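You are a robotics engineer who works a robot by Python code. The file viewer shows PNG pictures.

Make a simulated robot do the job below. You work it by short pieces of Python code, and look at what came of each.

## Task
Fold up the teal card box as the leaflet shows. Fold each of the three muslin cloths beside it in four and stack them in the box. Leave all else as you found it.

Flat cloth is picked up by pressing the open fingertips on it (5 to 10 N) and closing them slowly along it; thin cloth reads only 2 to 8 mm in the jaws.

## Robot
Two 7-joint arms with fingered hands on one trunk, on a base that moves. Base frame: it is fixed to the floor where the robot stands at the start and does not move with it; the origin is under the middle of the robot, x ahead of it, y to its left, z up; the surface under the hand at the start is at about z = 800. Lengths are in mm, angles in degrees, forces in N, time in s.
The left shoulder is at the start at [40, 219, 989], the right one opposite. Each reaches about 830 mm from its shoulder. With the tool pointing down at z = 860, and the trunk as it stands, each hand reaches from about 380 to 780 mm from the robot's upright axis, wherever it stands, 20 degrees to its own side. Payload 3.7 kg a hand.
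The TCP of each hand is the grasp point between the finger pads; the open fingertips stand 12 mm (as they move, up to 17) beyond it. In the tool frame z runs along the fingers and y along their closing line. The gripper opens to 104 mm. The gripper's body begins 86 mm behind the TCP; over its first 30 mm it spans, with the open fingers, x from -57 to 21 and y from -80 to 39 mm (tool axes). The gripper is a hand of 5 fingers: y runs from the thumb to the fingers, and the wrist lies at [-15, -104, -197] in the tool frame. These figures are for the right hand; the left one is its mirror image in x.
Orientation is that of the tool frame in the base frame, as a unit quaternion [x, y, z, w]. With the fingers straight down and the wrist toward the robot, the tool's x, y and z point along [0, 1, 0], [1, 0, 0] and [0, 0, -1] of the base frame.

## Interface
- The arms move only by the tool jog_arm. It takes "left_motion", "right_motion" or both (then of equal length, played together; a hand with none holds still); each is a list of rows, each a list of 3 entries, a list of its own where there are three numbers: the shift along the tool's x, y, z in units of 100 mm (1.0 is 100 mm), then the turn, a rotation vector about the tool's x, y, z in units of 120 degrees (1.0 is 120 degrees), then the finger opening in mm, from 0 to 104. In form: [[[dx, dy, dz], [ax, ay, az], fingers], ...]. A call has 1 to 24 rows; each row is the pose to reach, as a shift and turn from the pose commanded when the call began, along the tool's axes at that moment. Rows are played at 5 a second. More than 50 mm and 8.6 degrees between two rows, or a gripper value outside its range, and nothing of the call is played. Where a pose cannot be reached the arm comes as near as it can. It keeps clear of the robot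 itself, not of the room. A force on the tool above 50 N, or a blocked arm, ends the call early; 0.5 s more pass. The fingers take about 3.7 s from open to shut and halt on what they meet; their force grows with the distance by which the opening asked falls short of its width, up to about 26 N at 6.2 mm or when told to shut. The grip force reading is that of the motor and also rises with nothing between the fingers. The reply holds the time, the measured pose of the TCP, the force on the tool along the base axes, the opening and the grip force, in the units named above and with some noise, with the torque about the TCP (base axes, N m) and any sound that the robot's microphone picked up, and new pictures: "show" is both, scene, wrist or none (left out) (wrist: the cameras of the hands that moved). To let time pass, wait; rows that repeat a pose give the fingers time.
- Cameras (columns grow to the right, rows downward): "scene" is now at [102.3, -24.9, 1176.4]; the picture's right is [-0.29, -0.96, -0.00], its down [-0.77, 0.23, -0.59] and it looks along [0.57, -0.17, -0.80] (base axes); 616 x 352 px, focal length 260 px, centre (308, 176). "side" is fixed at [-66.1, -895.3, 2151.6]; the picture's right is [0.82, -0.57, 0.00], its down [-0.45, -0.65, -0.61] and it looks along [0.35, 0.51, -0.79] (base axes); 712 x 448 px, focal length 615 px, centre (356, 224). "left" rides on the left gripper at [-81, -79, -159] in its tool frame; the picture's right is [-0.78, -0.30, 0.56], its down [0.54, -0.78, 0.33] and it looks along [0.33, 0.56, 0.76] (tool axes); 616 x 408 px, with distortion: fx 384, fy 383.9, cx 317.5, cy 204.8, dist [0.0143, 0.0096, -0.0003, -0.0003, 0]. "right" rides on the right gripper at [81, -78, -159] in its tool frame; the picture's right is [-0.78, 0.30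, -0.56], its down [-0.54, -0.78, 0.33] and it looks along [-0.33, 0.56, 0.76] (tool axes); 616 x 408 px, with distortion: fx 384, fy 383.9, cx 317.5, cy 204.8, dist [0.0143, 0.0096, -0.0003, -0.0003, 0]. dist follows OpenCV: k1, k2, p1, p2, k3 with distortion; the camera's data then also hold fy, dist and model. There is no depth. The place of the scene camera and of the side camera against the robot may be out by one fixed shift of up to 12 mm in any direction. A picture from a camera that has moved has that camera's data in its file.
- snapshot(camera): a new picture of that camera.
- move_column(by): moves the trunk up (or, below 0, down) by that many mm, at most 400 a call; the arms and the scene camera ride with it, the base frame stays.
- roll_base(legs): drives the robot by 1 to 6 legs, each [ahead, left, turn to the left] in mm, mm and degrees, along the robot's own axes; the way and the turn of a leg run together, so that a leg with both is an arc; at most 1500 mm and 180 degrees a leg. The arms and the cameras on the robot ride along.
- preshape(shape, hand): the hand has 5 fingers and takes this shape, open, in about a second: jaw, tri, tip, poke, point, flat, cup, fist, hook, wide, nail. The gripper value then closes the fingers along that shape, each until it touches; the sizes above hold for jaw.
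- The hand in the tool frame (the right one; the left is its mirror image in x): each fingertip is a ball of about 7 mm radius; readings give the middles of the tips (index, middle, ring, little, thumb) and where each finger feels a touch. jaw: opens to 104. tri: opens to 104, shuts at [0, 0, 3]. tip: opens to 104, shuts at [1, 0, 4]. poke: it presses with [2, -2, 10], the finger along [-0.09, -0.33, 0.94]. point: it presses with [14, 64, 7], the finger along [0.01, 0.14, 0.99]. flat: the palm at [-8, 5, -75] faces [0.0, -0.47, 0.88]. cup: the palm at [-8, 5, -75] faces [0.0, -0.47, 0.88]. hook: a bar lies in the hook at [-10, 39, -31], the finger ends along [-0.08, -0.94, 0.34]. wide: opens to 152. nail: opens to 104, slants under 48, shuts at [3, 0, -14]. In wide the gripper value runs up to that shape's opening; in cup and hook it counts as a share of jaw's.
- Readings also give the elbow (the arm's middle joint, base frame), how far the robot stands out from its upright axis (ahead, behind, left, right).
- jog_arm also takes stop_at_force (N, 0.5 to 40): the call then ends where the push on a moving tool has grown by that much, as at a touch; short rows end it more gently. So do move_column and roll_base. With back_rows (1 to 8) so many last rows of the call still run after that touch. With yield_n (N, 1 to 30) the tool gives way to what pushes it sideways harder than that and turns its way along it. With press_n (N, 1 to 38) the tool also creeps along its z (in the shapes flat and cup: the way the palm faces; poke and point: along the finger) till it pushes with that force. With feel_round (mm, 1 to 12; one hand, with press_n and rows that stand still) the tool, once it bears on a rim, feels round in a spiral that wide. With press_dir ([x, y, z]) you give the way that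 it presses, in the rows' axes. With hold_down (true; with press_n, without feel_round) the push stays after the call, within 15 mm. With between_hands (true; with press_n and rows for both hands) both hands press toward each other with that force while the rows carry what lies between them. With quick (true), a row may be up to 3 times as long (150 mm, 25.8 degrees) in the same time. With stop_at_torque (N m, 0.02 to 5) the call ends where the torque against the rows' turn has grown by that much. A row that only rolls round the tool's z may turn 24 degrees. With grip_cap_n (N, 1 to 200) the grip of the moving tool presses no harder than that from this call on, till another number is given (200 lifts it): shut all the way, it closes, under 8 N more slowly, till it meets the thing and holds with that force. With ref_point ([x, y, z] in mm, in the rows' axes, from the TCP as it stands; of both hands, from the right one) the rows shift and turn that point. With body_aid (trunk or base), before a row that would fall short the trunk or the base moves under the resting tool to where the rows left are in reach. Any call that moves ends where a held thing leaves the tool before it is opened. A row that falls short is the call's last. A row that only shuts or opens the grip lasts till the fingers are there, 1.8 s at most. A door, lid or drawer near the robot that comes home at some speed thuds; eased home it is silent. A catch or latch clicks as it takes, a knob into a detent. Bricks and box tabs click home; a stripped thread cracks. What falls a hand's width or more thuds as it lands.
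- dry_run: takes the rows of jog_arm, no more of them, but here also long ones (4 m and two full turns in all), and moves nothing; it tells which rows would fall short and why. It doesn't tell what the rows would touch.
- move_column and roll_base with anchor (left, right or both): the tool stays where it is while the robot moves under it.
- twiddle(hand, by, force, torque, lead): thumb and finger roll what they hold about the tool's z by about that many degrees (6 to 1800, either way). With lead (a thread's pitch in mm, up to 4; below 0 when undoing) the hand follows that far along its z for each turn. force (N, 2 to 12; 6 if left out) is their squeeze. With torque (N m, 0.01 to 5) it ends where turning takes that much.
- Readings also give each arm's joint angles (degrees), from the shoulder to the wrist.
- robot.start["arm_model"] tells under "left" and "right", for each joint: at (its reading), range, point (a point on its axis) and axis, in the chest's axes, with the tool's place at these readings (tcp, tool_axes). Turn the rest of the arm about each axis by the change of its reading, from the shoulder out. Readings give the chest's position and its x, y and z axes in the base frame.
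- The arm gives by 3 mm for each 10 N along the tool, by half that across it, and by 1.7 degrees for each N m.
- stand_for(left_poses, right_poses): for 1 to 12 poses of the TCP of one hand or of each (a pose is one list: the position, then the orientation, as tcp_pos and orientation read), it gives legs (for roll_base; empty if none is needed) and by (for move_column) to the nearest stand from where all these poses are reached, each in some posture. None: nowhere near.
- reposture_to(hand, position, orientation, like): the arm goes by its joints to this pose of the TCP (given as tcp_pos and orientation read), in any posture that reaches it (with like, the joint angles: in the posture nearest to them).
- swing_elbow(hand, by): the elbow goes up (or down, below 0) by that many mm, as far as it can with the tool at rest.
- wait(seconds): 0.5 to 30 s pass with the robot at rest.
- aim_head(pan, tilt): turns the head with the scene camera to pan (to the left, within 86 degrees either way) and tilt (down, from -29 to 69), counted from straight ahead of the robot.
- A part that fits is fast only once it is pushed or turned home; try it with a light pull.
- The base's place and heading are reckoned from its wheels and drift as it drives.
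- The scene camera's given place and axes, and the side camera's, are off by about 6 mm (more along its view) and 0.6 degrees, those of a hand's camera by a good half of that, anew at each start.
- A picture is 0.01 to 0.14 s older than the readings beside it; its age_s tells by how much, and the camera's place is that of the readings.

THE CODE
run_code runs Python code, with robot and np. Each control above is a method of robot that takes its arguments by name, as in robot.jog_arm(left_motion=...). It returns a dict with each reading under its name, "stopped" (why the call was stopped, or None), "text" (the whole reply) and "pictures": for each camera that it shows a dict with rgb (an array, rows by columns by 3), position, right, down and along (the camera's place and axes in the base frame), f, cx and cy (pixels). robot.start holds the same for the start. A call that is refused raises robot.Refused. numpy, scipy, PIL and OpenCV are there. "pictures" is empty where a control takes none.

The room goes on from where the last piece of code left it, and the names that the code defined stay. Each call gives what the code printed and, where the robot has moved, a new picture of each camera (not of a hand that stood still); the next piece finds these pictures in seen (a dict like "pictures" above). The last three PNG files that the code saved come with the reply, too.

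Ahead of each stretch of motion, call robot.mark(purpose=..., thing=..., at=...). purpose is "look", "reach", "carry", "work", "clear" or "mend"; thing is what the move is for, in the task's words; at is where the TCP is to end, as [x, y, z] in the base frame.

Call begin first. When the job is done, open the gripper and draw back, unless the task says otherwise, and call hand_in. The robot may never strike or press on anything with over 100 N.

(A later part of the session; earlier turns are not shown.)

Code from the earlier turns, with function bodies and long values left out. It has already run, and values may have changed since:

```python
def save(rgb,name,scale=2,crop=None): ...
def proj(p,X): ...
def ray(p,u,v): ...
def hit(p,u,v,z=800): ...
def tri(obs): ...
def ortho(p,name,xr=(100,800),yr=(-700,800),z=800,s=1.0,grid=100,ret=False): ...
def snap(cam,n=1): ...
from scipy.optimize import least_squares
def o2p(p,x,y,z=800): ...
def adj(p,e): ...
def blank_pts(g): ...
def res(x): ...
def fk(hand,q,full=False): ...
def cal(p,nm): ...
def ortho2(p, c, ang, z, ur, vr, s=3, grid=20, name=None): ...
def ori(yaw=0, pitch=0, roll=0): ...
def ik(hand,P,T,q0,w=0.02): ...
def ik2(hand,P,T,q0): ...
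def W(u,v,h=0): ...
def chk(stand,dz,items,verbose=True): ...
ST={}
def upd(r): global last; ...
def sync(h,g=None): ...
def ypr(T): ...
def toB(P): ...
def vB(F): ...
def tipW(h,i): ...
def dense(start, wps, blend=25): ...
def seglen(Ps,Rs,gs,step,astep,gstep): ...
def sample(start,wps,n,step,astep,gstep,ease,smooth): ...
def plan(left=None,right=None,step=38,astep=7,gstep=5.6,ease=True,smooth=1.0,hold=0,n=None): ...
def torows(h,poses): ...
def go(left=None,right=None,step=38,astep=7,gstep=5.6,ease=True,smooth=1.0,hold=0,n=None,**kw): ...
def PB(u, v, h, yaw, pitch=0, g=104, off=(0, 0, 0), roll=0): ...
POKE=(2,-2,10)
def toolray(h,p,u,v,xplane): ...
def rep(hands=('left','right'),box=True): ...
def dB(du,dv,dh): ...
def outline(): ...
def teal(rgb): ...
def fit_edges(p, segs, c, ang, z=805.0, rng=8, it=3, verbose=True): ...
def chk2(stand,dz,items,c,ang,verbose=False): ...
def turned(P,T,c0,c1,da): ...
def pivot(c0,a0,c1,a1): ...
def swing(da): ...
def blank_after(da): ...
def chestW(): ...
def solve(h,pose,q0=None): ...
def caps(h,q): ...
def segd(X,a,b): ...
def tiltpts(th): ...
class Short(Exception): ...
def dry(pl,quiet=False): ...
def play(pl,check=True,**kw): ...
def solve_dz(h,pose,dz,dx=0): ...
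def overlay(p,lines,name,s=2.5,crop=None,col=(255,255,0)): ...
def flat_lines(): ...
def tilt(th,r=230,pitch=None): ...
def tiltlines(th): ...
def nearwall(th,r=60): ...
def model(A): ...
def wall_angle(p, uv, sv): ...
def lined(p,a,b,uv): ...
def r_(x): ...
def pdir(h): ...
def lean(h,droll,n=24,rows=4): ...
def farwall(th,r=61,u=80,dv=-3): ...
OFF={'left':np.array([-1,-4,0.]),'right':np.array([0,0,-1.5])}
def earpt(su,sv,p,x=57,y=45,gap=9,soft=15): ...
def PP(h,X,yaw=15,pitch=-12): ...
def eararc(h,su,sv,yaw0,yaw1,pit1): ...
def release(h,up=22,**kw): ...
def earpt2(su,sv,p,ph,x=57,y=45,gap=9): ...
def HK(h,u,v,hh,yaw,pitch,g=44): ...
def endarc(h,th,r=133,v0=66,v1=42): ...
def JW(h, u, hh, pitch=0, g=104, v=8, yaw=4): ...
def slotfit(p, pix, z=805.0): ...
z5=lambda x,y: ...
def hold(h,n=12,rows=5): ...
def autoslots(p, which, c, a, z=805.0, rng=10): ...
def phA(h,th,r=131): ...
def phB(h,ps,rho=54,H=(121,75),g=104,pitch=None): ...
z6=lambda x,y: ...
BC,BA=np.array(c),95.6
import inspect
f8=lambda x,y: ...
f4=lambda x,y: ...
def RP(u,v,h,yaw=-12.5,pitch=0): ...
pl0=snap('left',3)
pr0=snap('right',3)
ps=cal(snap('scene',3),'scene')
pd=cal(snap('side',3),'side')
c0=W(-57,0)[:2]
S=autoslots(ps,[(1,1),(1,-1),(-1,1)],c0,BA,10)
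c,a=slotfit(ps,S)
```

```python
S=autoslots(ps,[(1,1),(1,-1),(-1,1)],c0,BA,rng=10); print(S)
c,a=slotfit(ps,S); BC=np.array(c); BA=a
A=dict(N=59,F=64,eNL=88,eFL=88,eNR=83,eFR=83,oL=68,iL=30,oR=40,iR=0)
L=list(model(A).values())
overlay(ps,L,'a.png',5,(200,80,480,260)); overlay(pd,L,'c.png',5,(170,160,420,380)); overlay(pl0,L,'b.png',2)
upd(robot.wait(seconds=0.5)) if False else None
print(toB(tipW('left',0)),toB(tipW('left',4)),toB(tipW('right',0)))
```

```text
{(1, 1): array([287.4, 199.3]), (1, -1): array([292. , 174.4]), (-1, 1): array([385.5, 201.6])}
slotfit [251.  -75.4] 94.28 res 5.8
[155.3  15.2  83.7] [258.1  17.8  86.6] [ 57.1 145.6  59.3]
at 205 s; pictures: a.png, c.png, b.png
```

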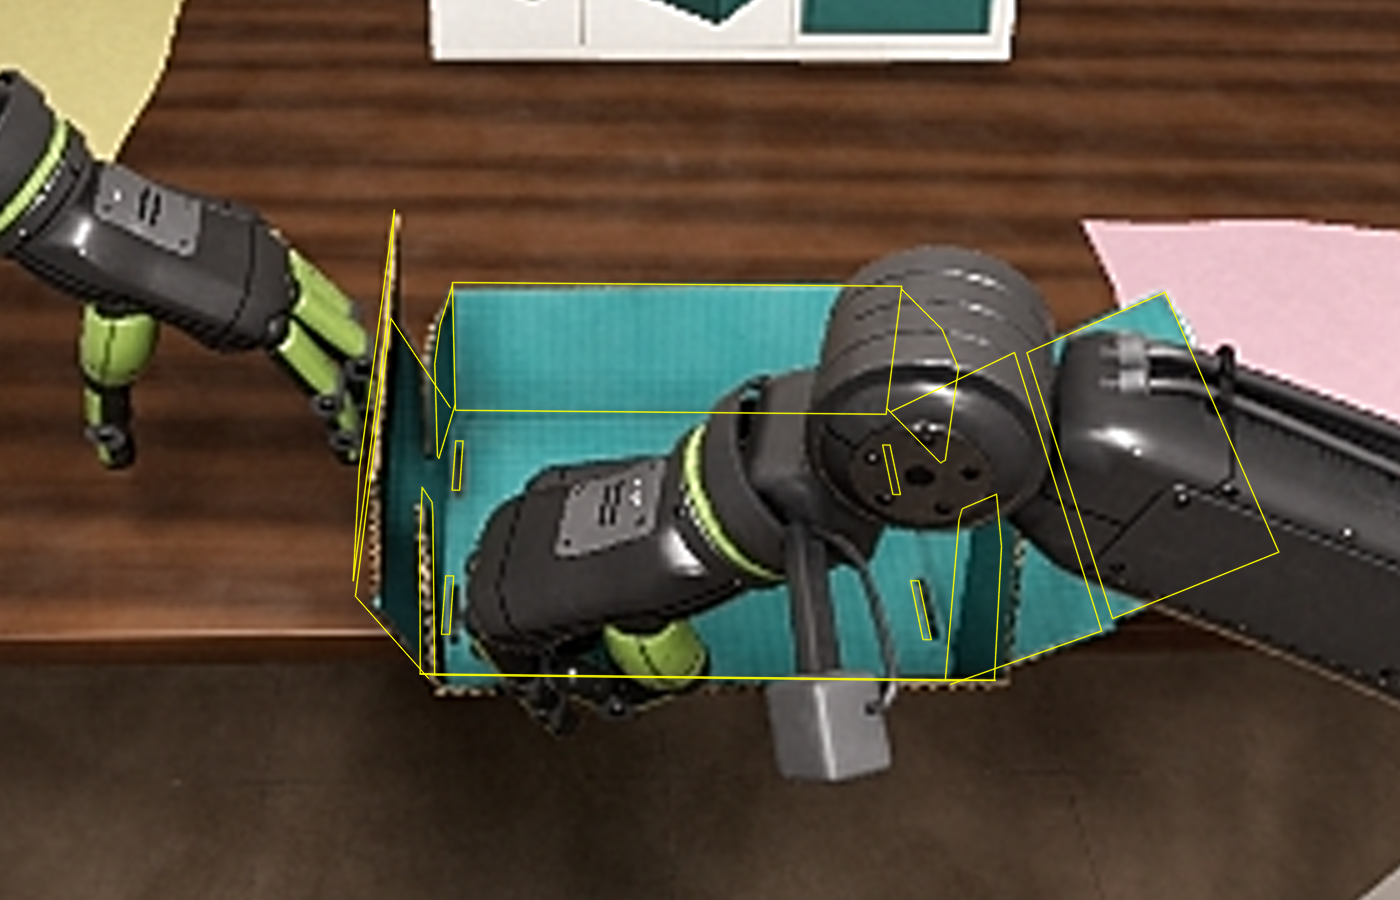

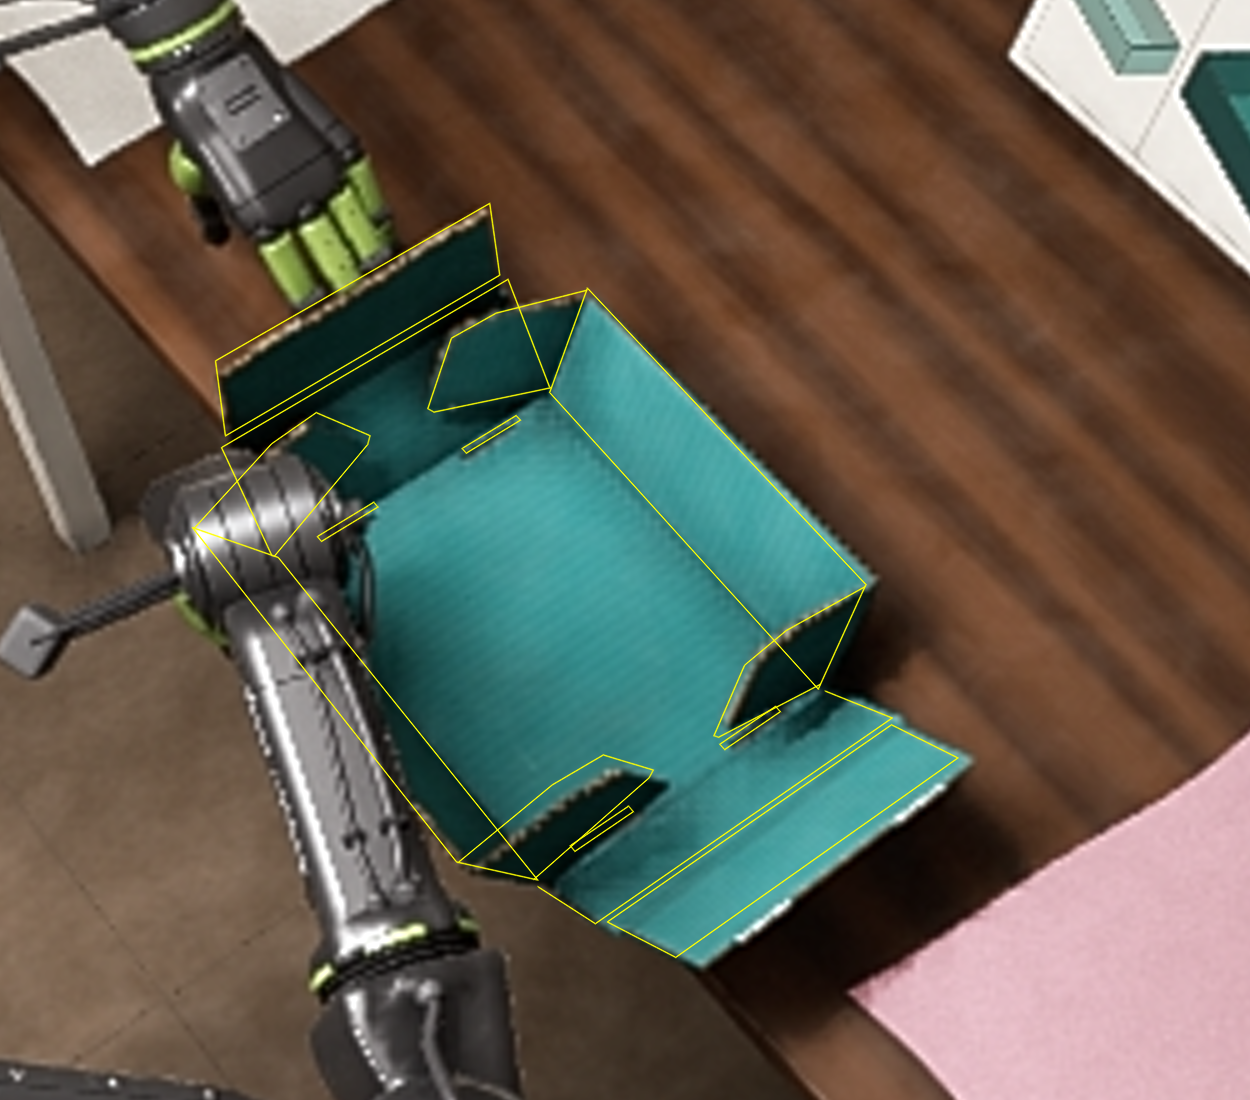

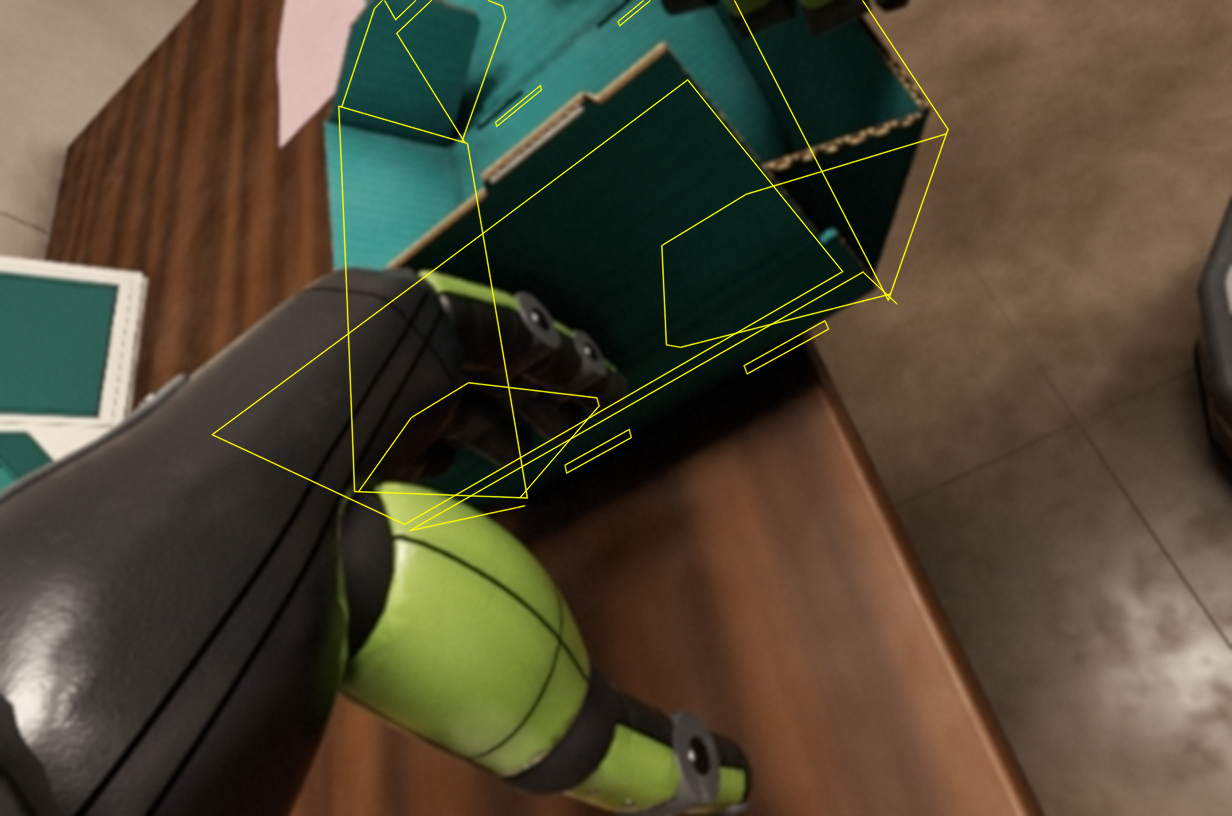

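```python
def boxfit(obs,A,free,pose=True,verbose=True):
    global BC,BA
    # obs: (pic,(px,py),key,index); index 'c' = centre
    def res(x):
        global BC,BA
        if pose: BC=x[:2].copy(); BA=x[2]
        B=dict(A); B.update(dict(zip(free,x[3:]))); M=model(B); out=[]
        for p,uv,k,i in obs:
            X=np.mean(M[k][:4],0) if i=='c' else M[k][i]
            out+=list((proj(p,np.array(X))-np.array(uv))*np.linalg.norm(X-np.array(p['position']))/p['f'])
        return np.r_[out,0.01*(x-x0)]
    x0=np.r_[BC,BA,[A[k] for k in free]]; f=least_squares(res,x0,loss='soft_l1',f_scale=2); r=res(f.x); A.update(dict(zip(free,f.x[3:].round(1))))
    if verbose: print('BC',BC,'BA',round(BA,2),{k:float(A[k]) for k in free},'res',np.hypot(*r[:2*len(obs)].reshape(-1,2).T).round(1))
zs=lambda x,y:(200+x/5,80+y/5); zd=lambda x,y:(170+x/5,160+y/5)
obs=[(ps,zs(456,613),'s11','c'),(ps,zs(460,470),'s1-1','c'),(ps,zs(928,609),'s-11','c'),(pd,zd(489,439),'s1-1','c'),
 (ps,zs(454,291),'F',1),(pd,zd(589,300),'F',1),(pd,zd(875,580),'F',2),(ps,zs(440,688),'N',1),(ps,zs(1004,683),'N',2),(pd,zd(474,868),'N',2),
 (ps,zs(398,215),'iL',2),(pd,zd(486,211),'iL',2),(pd,zd(222,374),'iL',1),(ps,zs(378,606),'oL',1),(pd,zd(508,298),'oL',2),
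 (ps,zs(1166,294),'iR',2),(pd,zd(972,761),'iR',2),(pd,zd(703,968),'iR',1),(pd,zd(620,934),'oR',1),(ps,zs(1116,629),'oR',1)]
boxfit(obs,A,['N','F','oL','iL','oR','iR'])
L=list(model(A).values())
overlay(ps,L,'a.png',5,(200,80,480,260)); overlay(pd,L,'c.png',5,(170,160,420,380))
print(toB(tipW('left',0)),toB(tipW('left',4)),toB(tipW('right',0)))
```

```text
BC [250.5 -79.1] BA 95.96 {'N': 57.7, 'F': 60.8, 'oL': 72.2, 'iL': 24.2, 'oR': 35.4, 'iR': 4.7} res [1.  0.7 2.3 1.5 3.1 5.2 0.4 1.8 3.9 3.6 2.3 0.6 3.4 1.3 5.3 2.1 1.3 1.4 2.4 0.7]
[159.2   9.8  83.7] [262.1   9.3  86.6] [ 64.9 143.   59.3]
at 205 s; pictures: a.png, c.png
```

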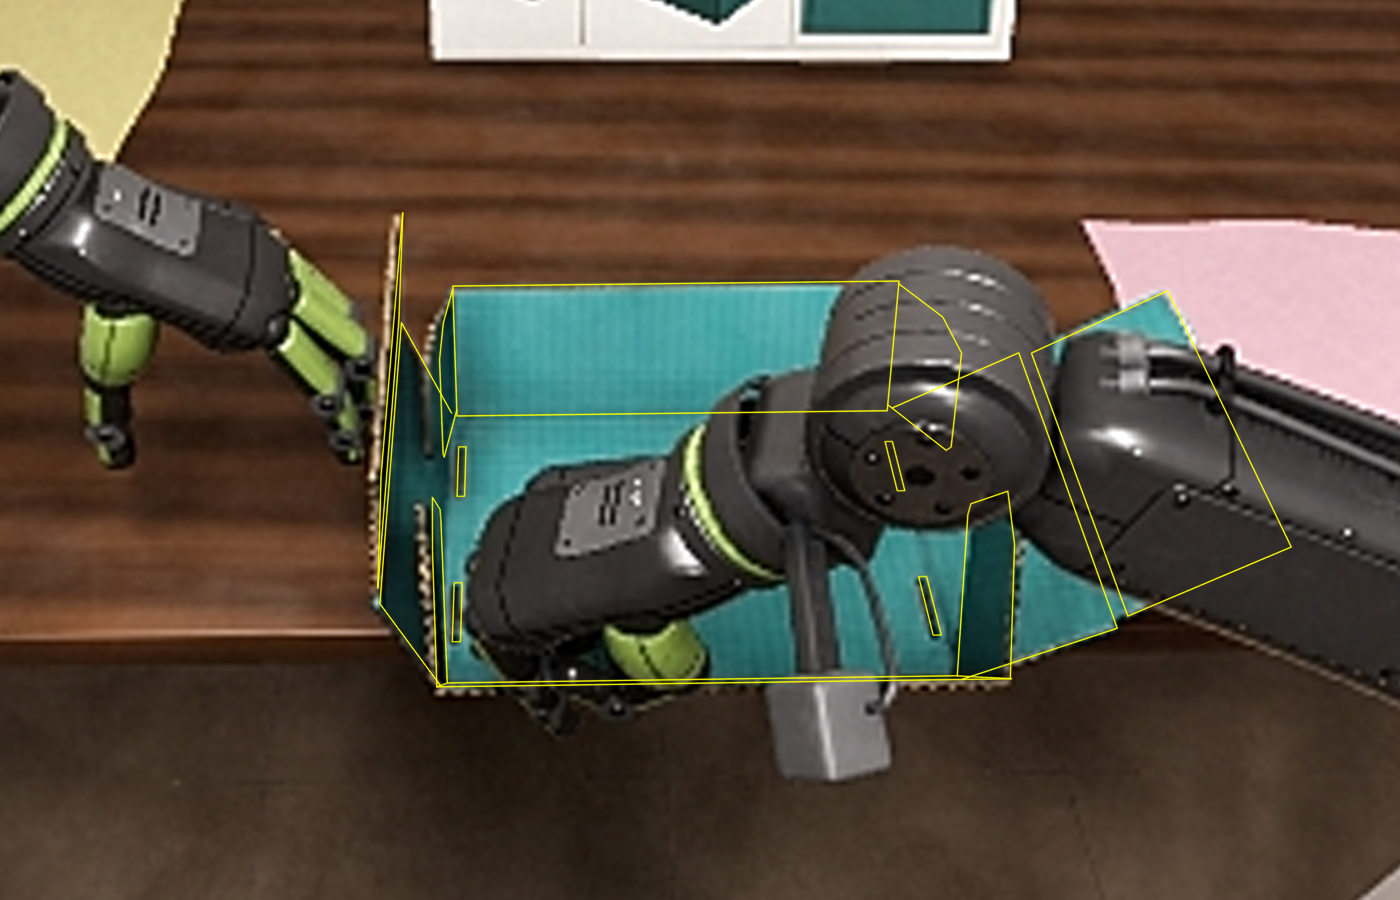

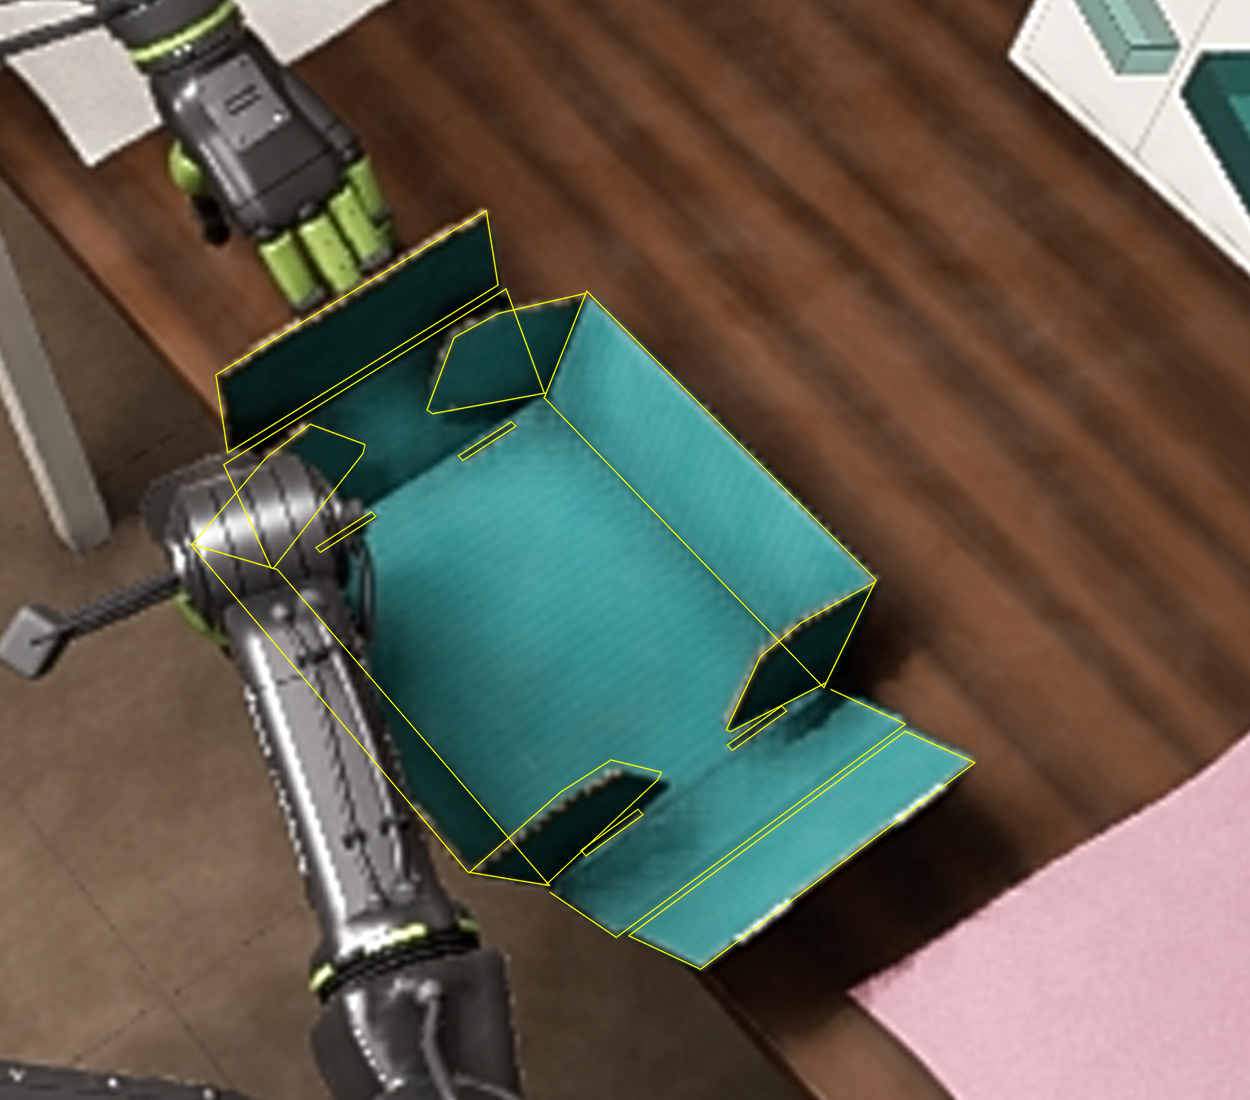

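```python
BA=95.8; BC=np.array([249.8,-78.8]); OFF['left']=np.array([-5,-3,-1.])
def LJ(u,h,pitch,g,v=3,tz=6,yaw=4):
    o=OFF['left']; return PB(u+o[0],v+o[1],h+o[2],-180+yaw,pitch,g,(2,7+g/2,tz))
Lw=[LJ(174,100,4,80,2),LJ(174,140,18,46)]
Rw=[RP(55,146,80),RP(10,80,88),RP(-35,5,50),RP(-35,0,8),RP(-35,0,3)]
pl=plan(left=Lw,right=Rw,step=30,smooth=8); print(len(pl['left']))
pl['right']+=[RP(-35,0,-0.5),RP(-35,0,-2.5)]; pl['left']+=[pl['left'][-1]]*2
for p in pl['right']: print(toB(p[0]+p[1]@np.array(POKE)))
robot.mark(purpose='reach',thing='teal card box: floor (to hold it) and left inner wall',at=[float(x) for x in Lw[-1][0]])
play(pl); rep(); print(ST['left']['tips'])
ps=cal(snap('scene',3),'scene')
overlay(ps,list(model(A).values()),'a.png',5,(200,80,480,260))
```

```text
10
[ 57.3 143.7  66.9]
[ 44.  127.3  75.2]
[ 29.6 106.2  76.3]
[16.  84.9 70.9]
[ 5.9 68.4 59.4]
[-7.3 49.3 59.1]
[-20.1  28.8  51.2]
[-30.8  10.3  37.3]
[-35.    1.1  15.2]
[-35.   -0.    1.5]
[-35.  -0.  -2.]
[-35.  -0.  -4.]
!! right off by 4.1 [0.5 0.6 4. ]
t 208.5 | stopped:  | right_touch: [[4.7, 1.6, 10.2], -, -, -, -]
 L P[226.3 119.4 940.4] ypr[-80.   18.   -0.1] g45.7 gf0.0 | box: idx[169.3   7.8 140.9] th[227.8   5.4 123.1] F[ 0.1 -0.2  0.3]
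 R P[ 256.1 -111.3  815. ] ypr[83.1  0.2  0. ] g0.0 gf0.1 | box: idx[-33.5   0.4   8.5] th[-34.9   4.2  51.3] F[-0.4 -0.3  6.6]
[[ -6.6  30.1   4. ]
 [ 10.6  30.5   4.6]
 [ 26.8  30.    0.4]
 [ 42.9  32.3 -11.8]
 [  0.  -30.7   2.9]]
at 209 s; pictures: scene, right, left, side, a.png
```

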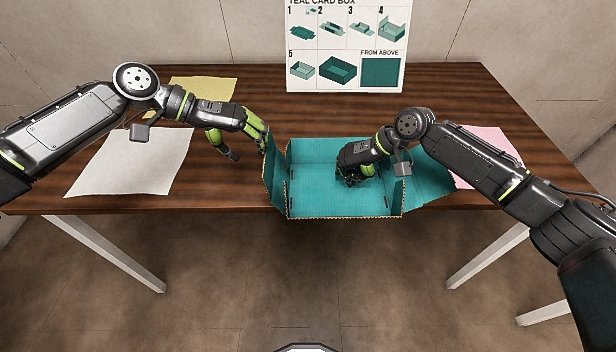

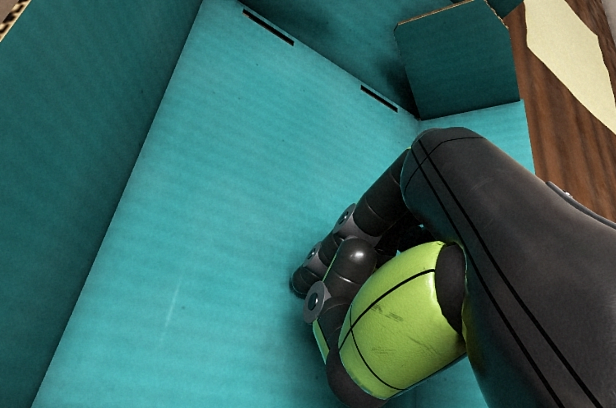

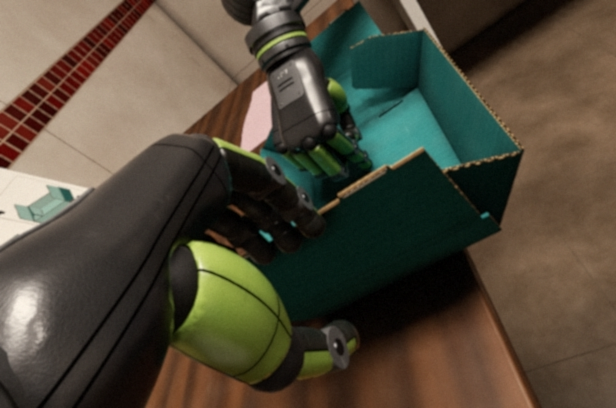

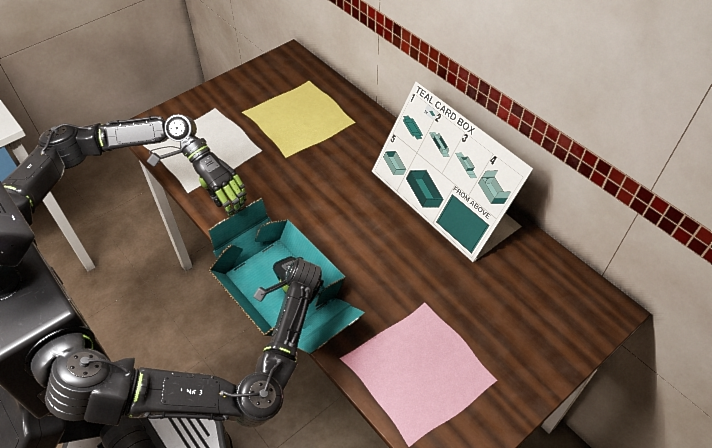

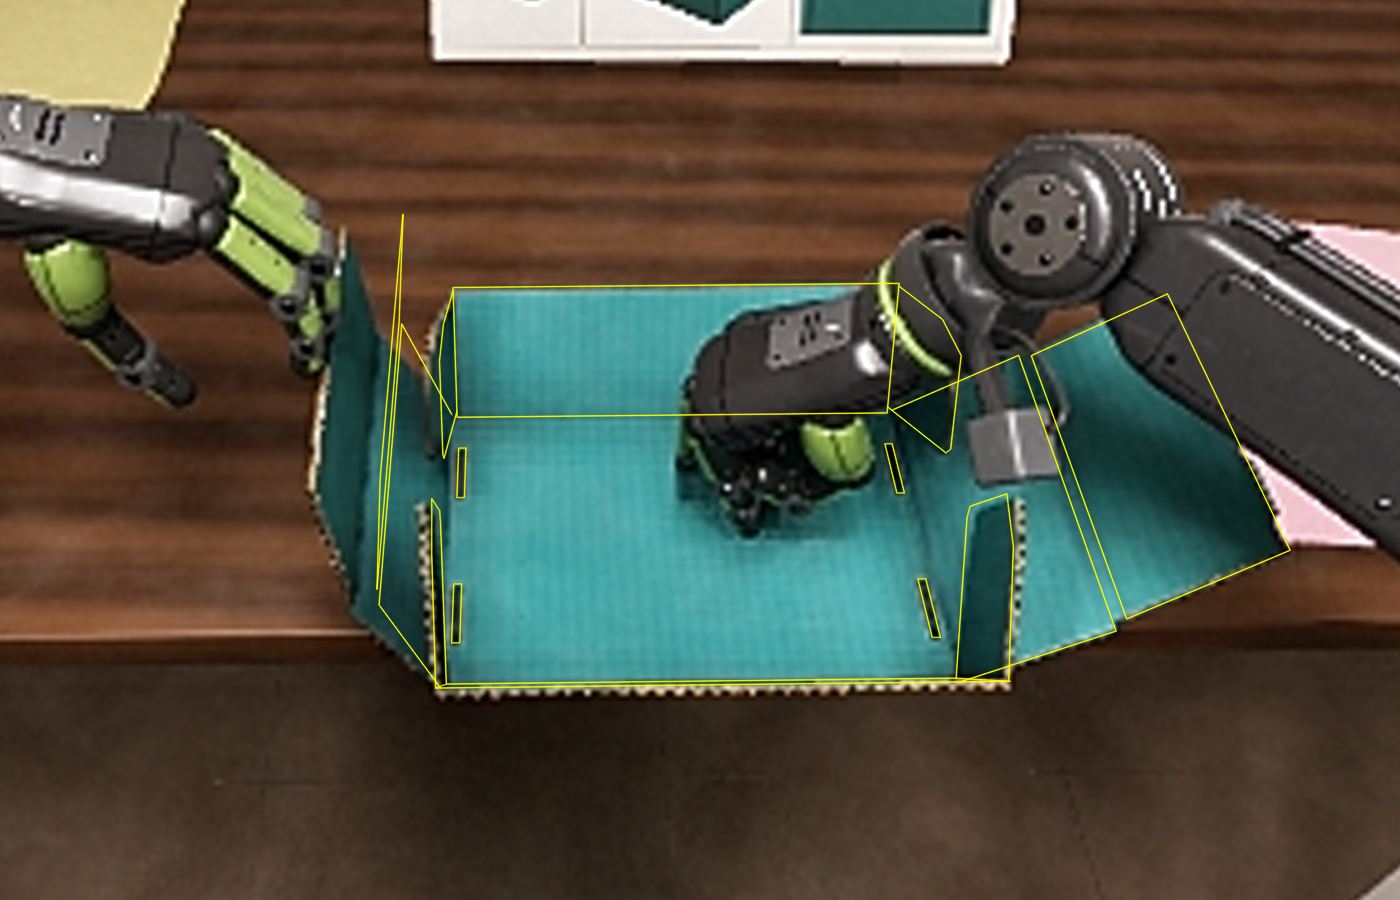

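```python
ps=cal(snap('scene',3),'scene'); pd=cal(snap('side',3),'side'); pl0=snap('left',3)
A.update(oL=62,iL=21)
overlay(ps,list(model(A).values()),'a.png',5,(200,80,480,260)); overlay(pd,list(model(A).values()),'c.png',5,(170,160,420,380)); save(pl0['rgb'],'b.png',2)
```

```text
at 209 s; pictures: a.png, c.png, b.png
```

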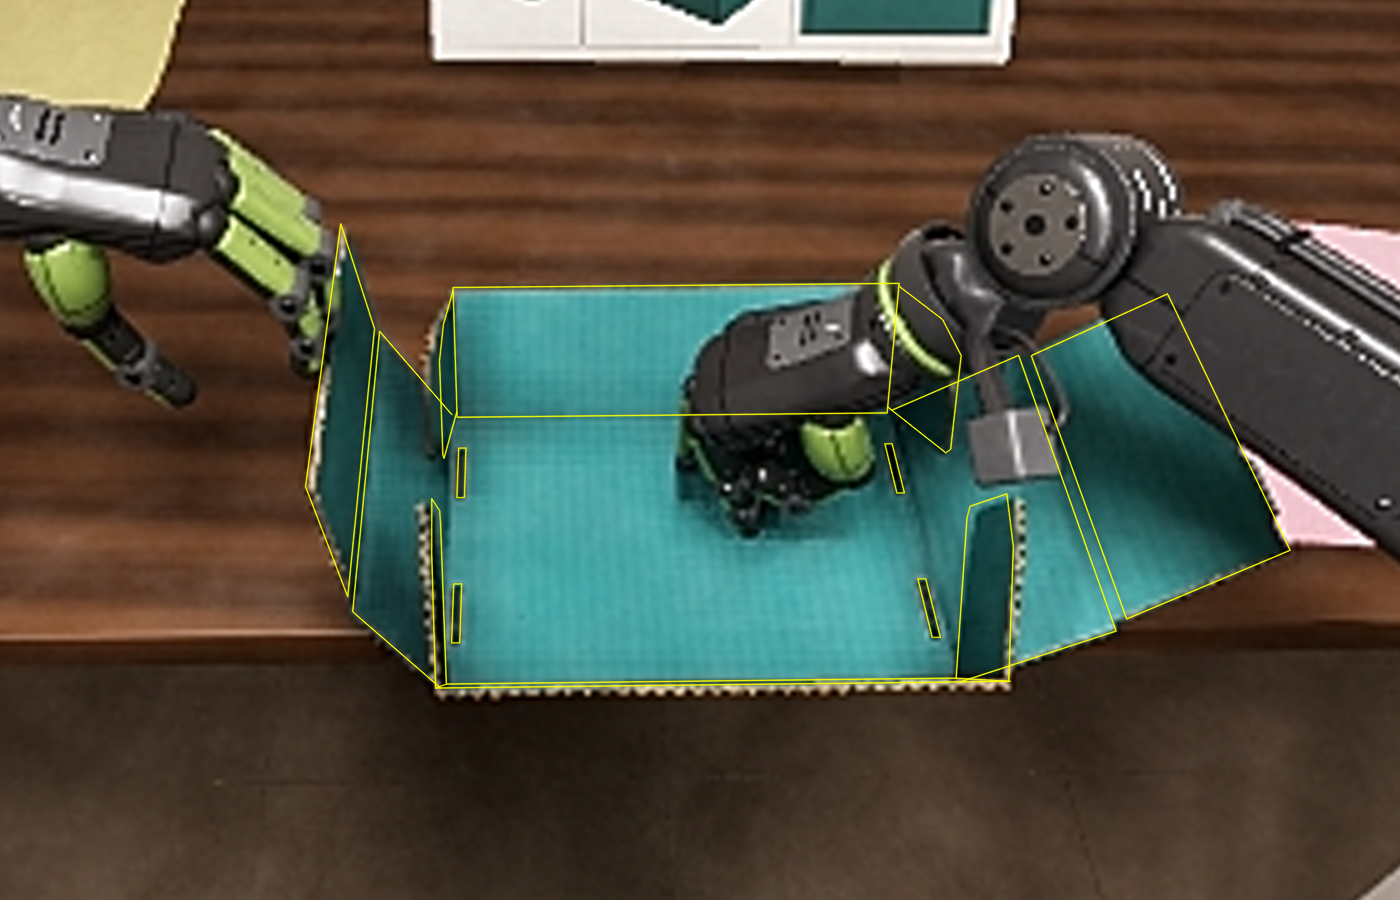

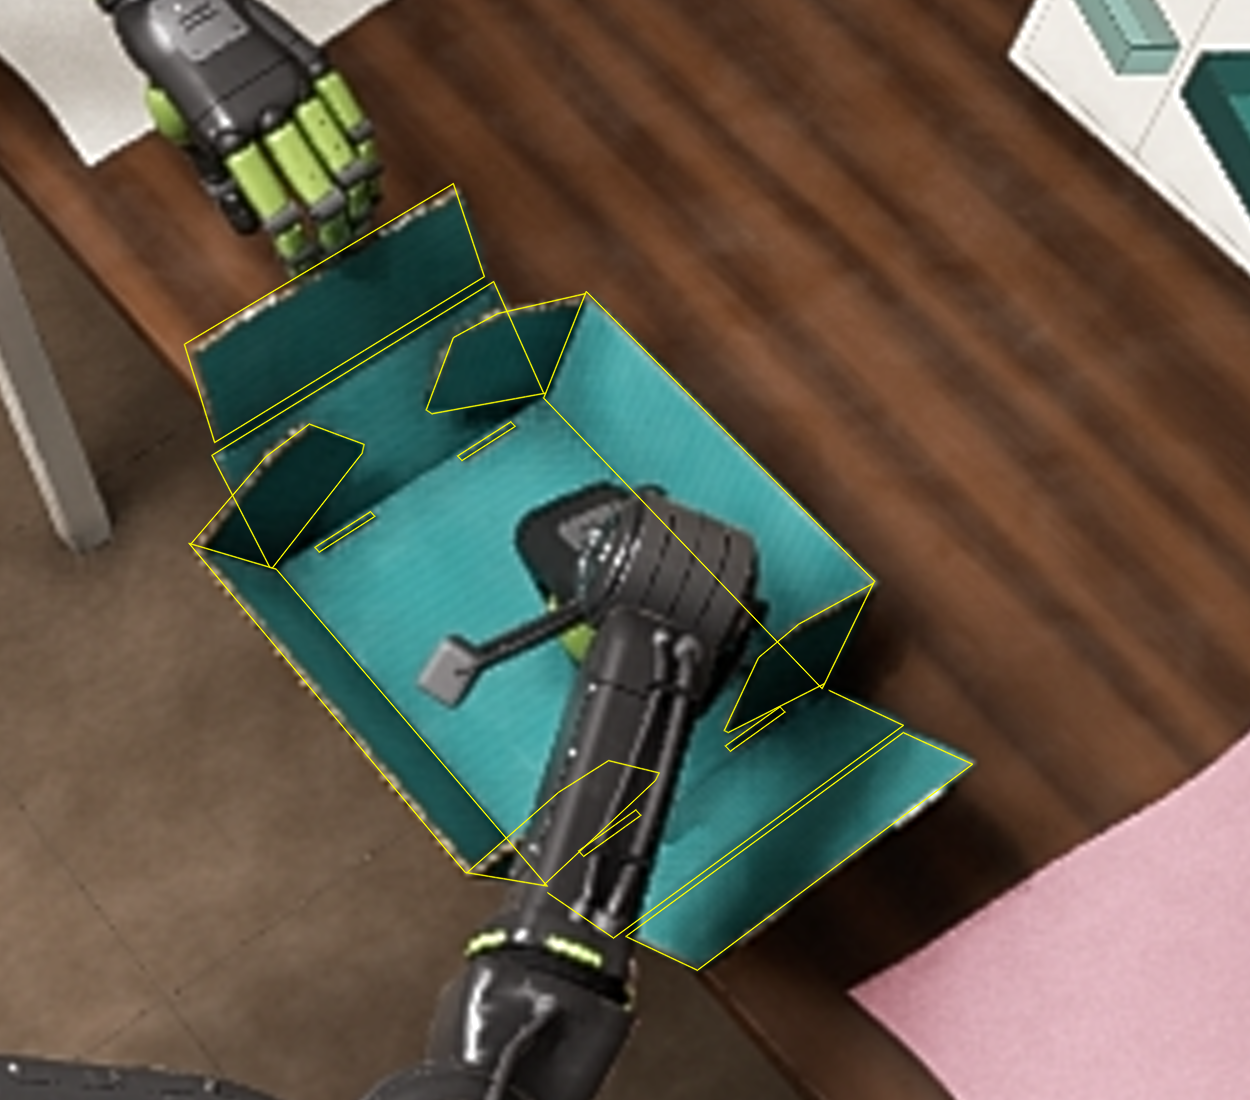

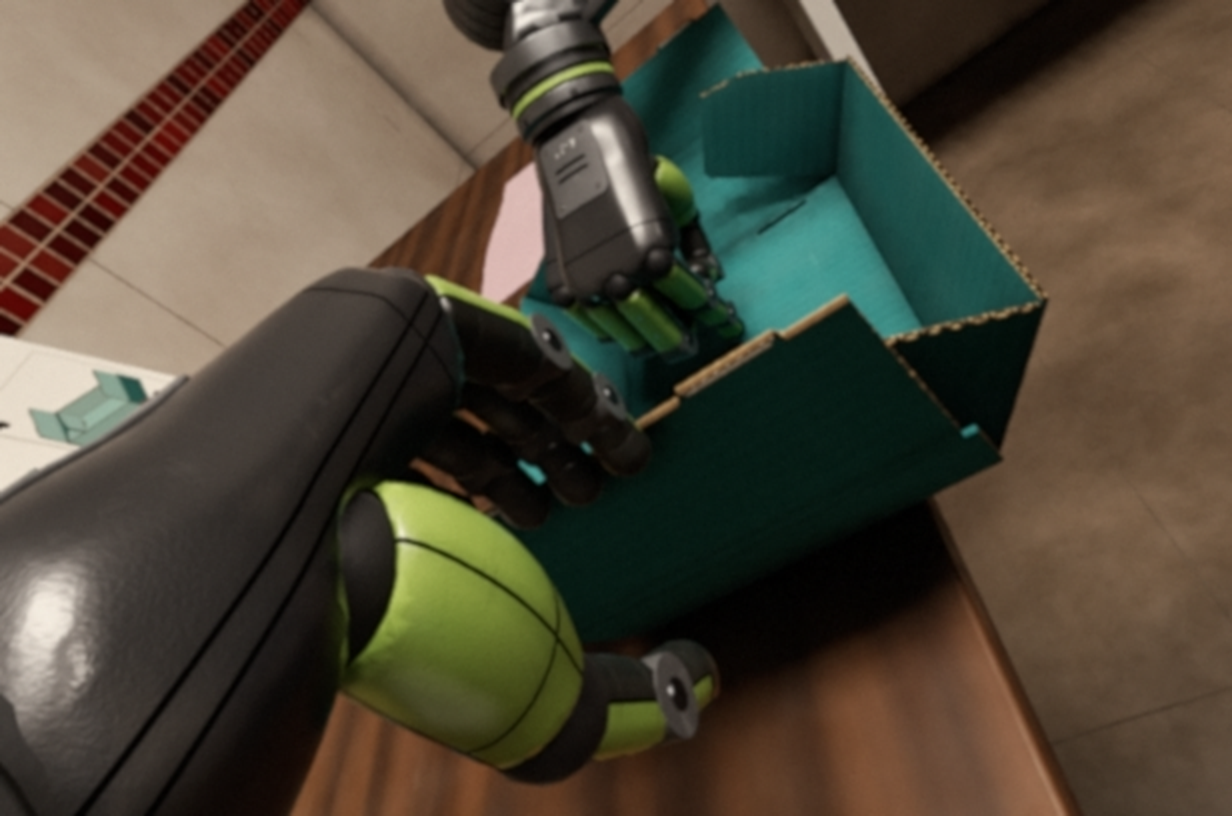

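```python
def fl(th,ph,rho,n=8):
    f=lambda a:np.array([np.cos(np.radians(a)),np.sin(np.radians(a))])
    return np.array([123.5,0])+73*f(th)+6*f(th+ph/2)+rho*f(th+ph)+n*f(th+ph-90)
Lw=[LJ(*fl(62,22,58,11),18,46,tz=4.3)]
for th,ph,rho,pt in[(70,29,58,18),(78,37,59,18),(86,46,60,18),(89,56,61,16),(90,67,62,11),(90,78,62,6)]:
    print(fl(th,ph,rho)); Lw.append(LJ(*fl(th,ph,rho),pt,46,tz=4.3))
robot.mark(purpose='work',thing='teal card box: left inner wall',at=[float(x) for x in Lw[-1][0]])
go(left=Lw,step=9,hold=2); rep()
ps=cal(snap('scene',3),'scene'); A.update(oL=90,iL=78,eNL=125,eFL=125)
overlay(ps,list(model(A).values()),'a.png',5,(200,80,480,260))
```

```text
[147.9 133.1]
[120.3 134.2]
[ 92.4 128.4]
[ 76.7 119.9]
[ 66.2 109.6]
[60.7 98.4]
t 212.5 | stopped:  | left_mean force: [0.22, 0.82, 4.39] / left_touch: [[-9.2, 31.9, 11.5], -, -, -, -] / right_mean force: [-1.24, -3.05, 9.19] / right_touch: [[4.7, 3.6, 10.7], -, -, -, -]
 L P[237.7   5.7 904.5] ypr[-79.9   5.9  -0.1] g45.9 gf0.1 | box: idx[54.5  7.8 98.6] th[115.4   5.8  93.5] F[ 0.6 -0.5  3.9]
 R P[ 255.7 -112.9  815.8] ypr[83.1  0.3  0.1] g0.0 gf0.0 | box: idx[-33.   -0.3   7.9] th[-36.6   4.7  52.1] F[-2.8  1.9  9.3]
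at 213 s; pictures: scene, left, side, a.png
```

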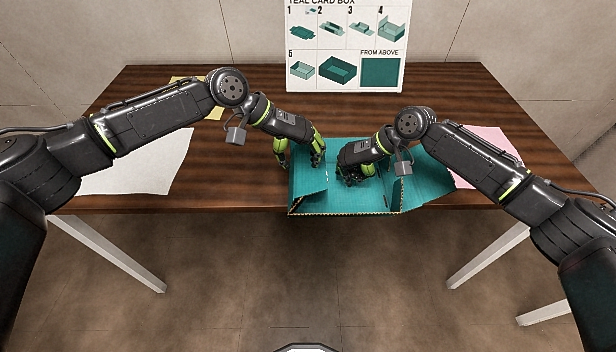

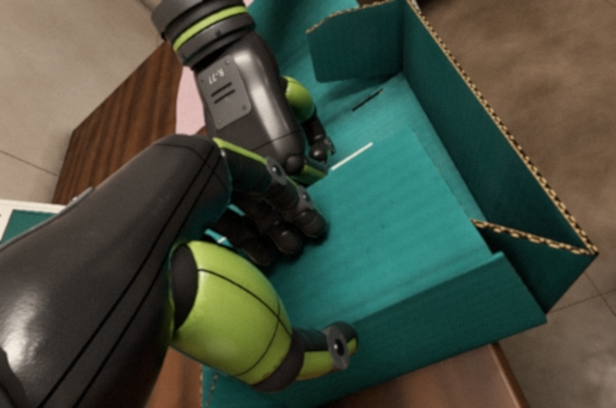

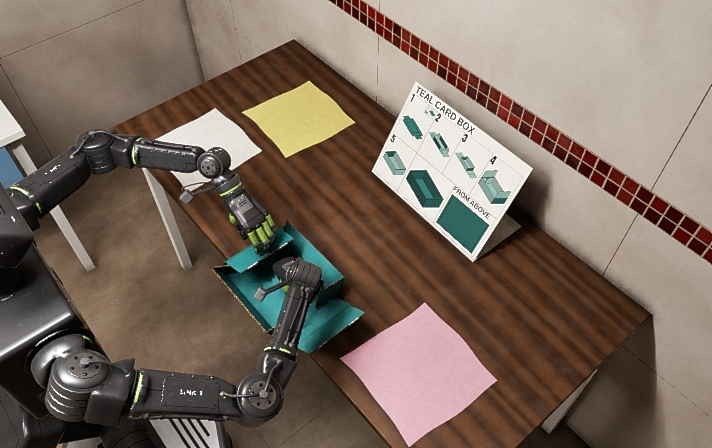

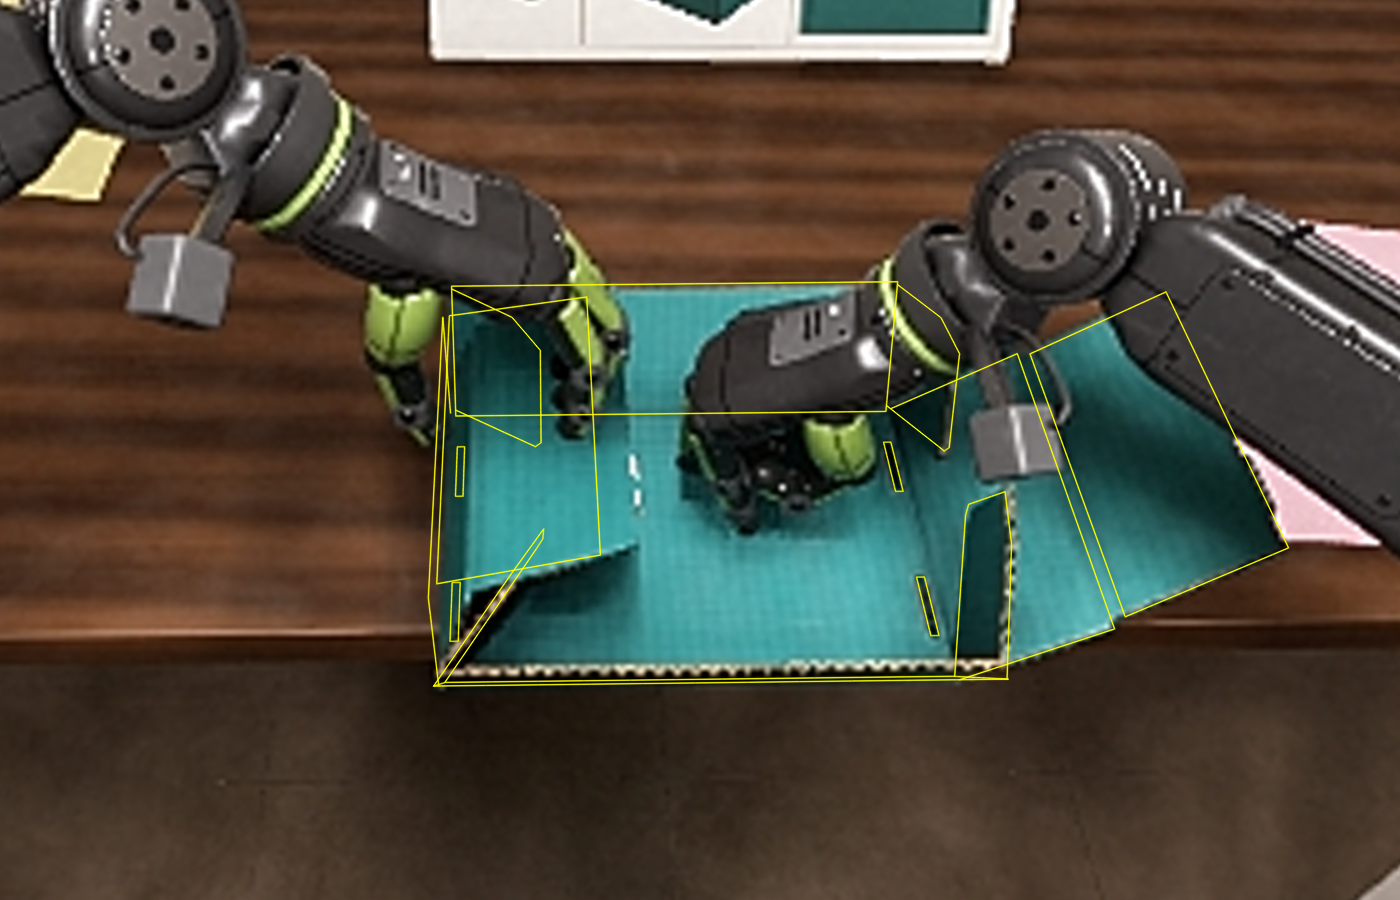

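```python
ps=cal(snap('scene',3),'scene'); pd=cal(snap('side',3),'side'); pl0=snap('left',3); pr_=cal(snap('right',3),'right')
A.update(oL=101,iL=61,N=66,F=68)
overlay(ps,list(model(A).values()),'a.png',5,(200,80,480,260)); save(pr_['rgb'],'c.png',2); save(pl0['rgb'],'b.png',2)
```

```text
at 213 s; pictures: a.png, c.png, b.png
```

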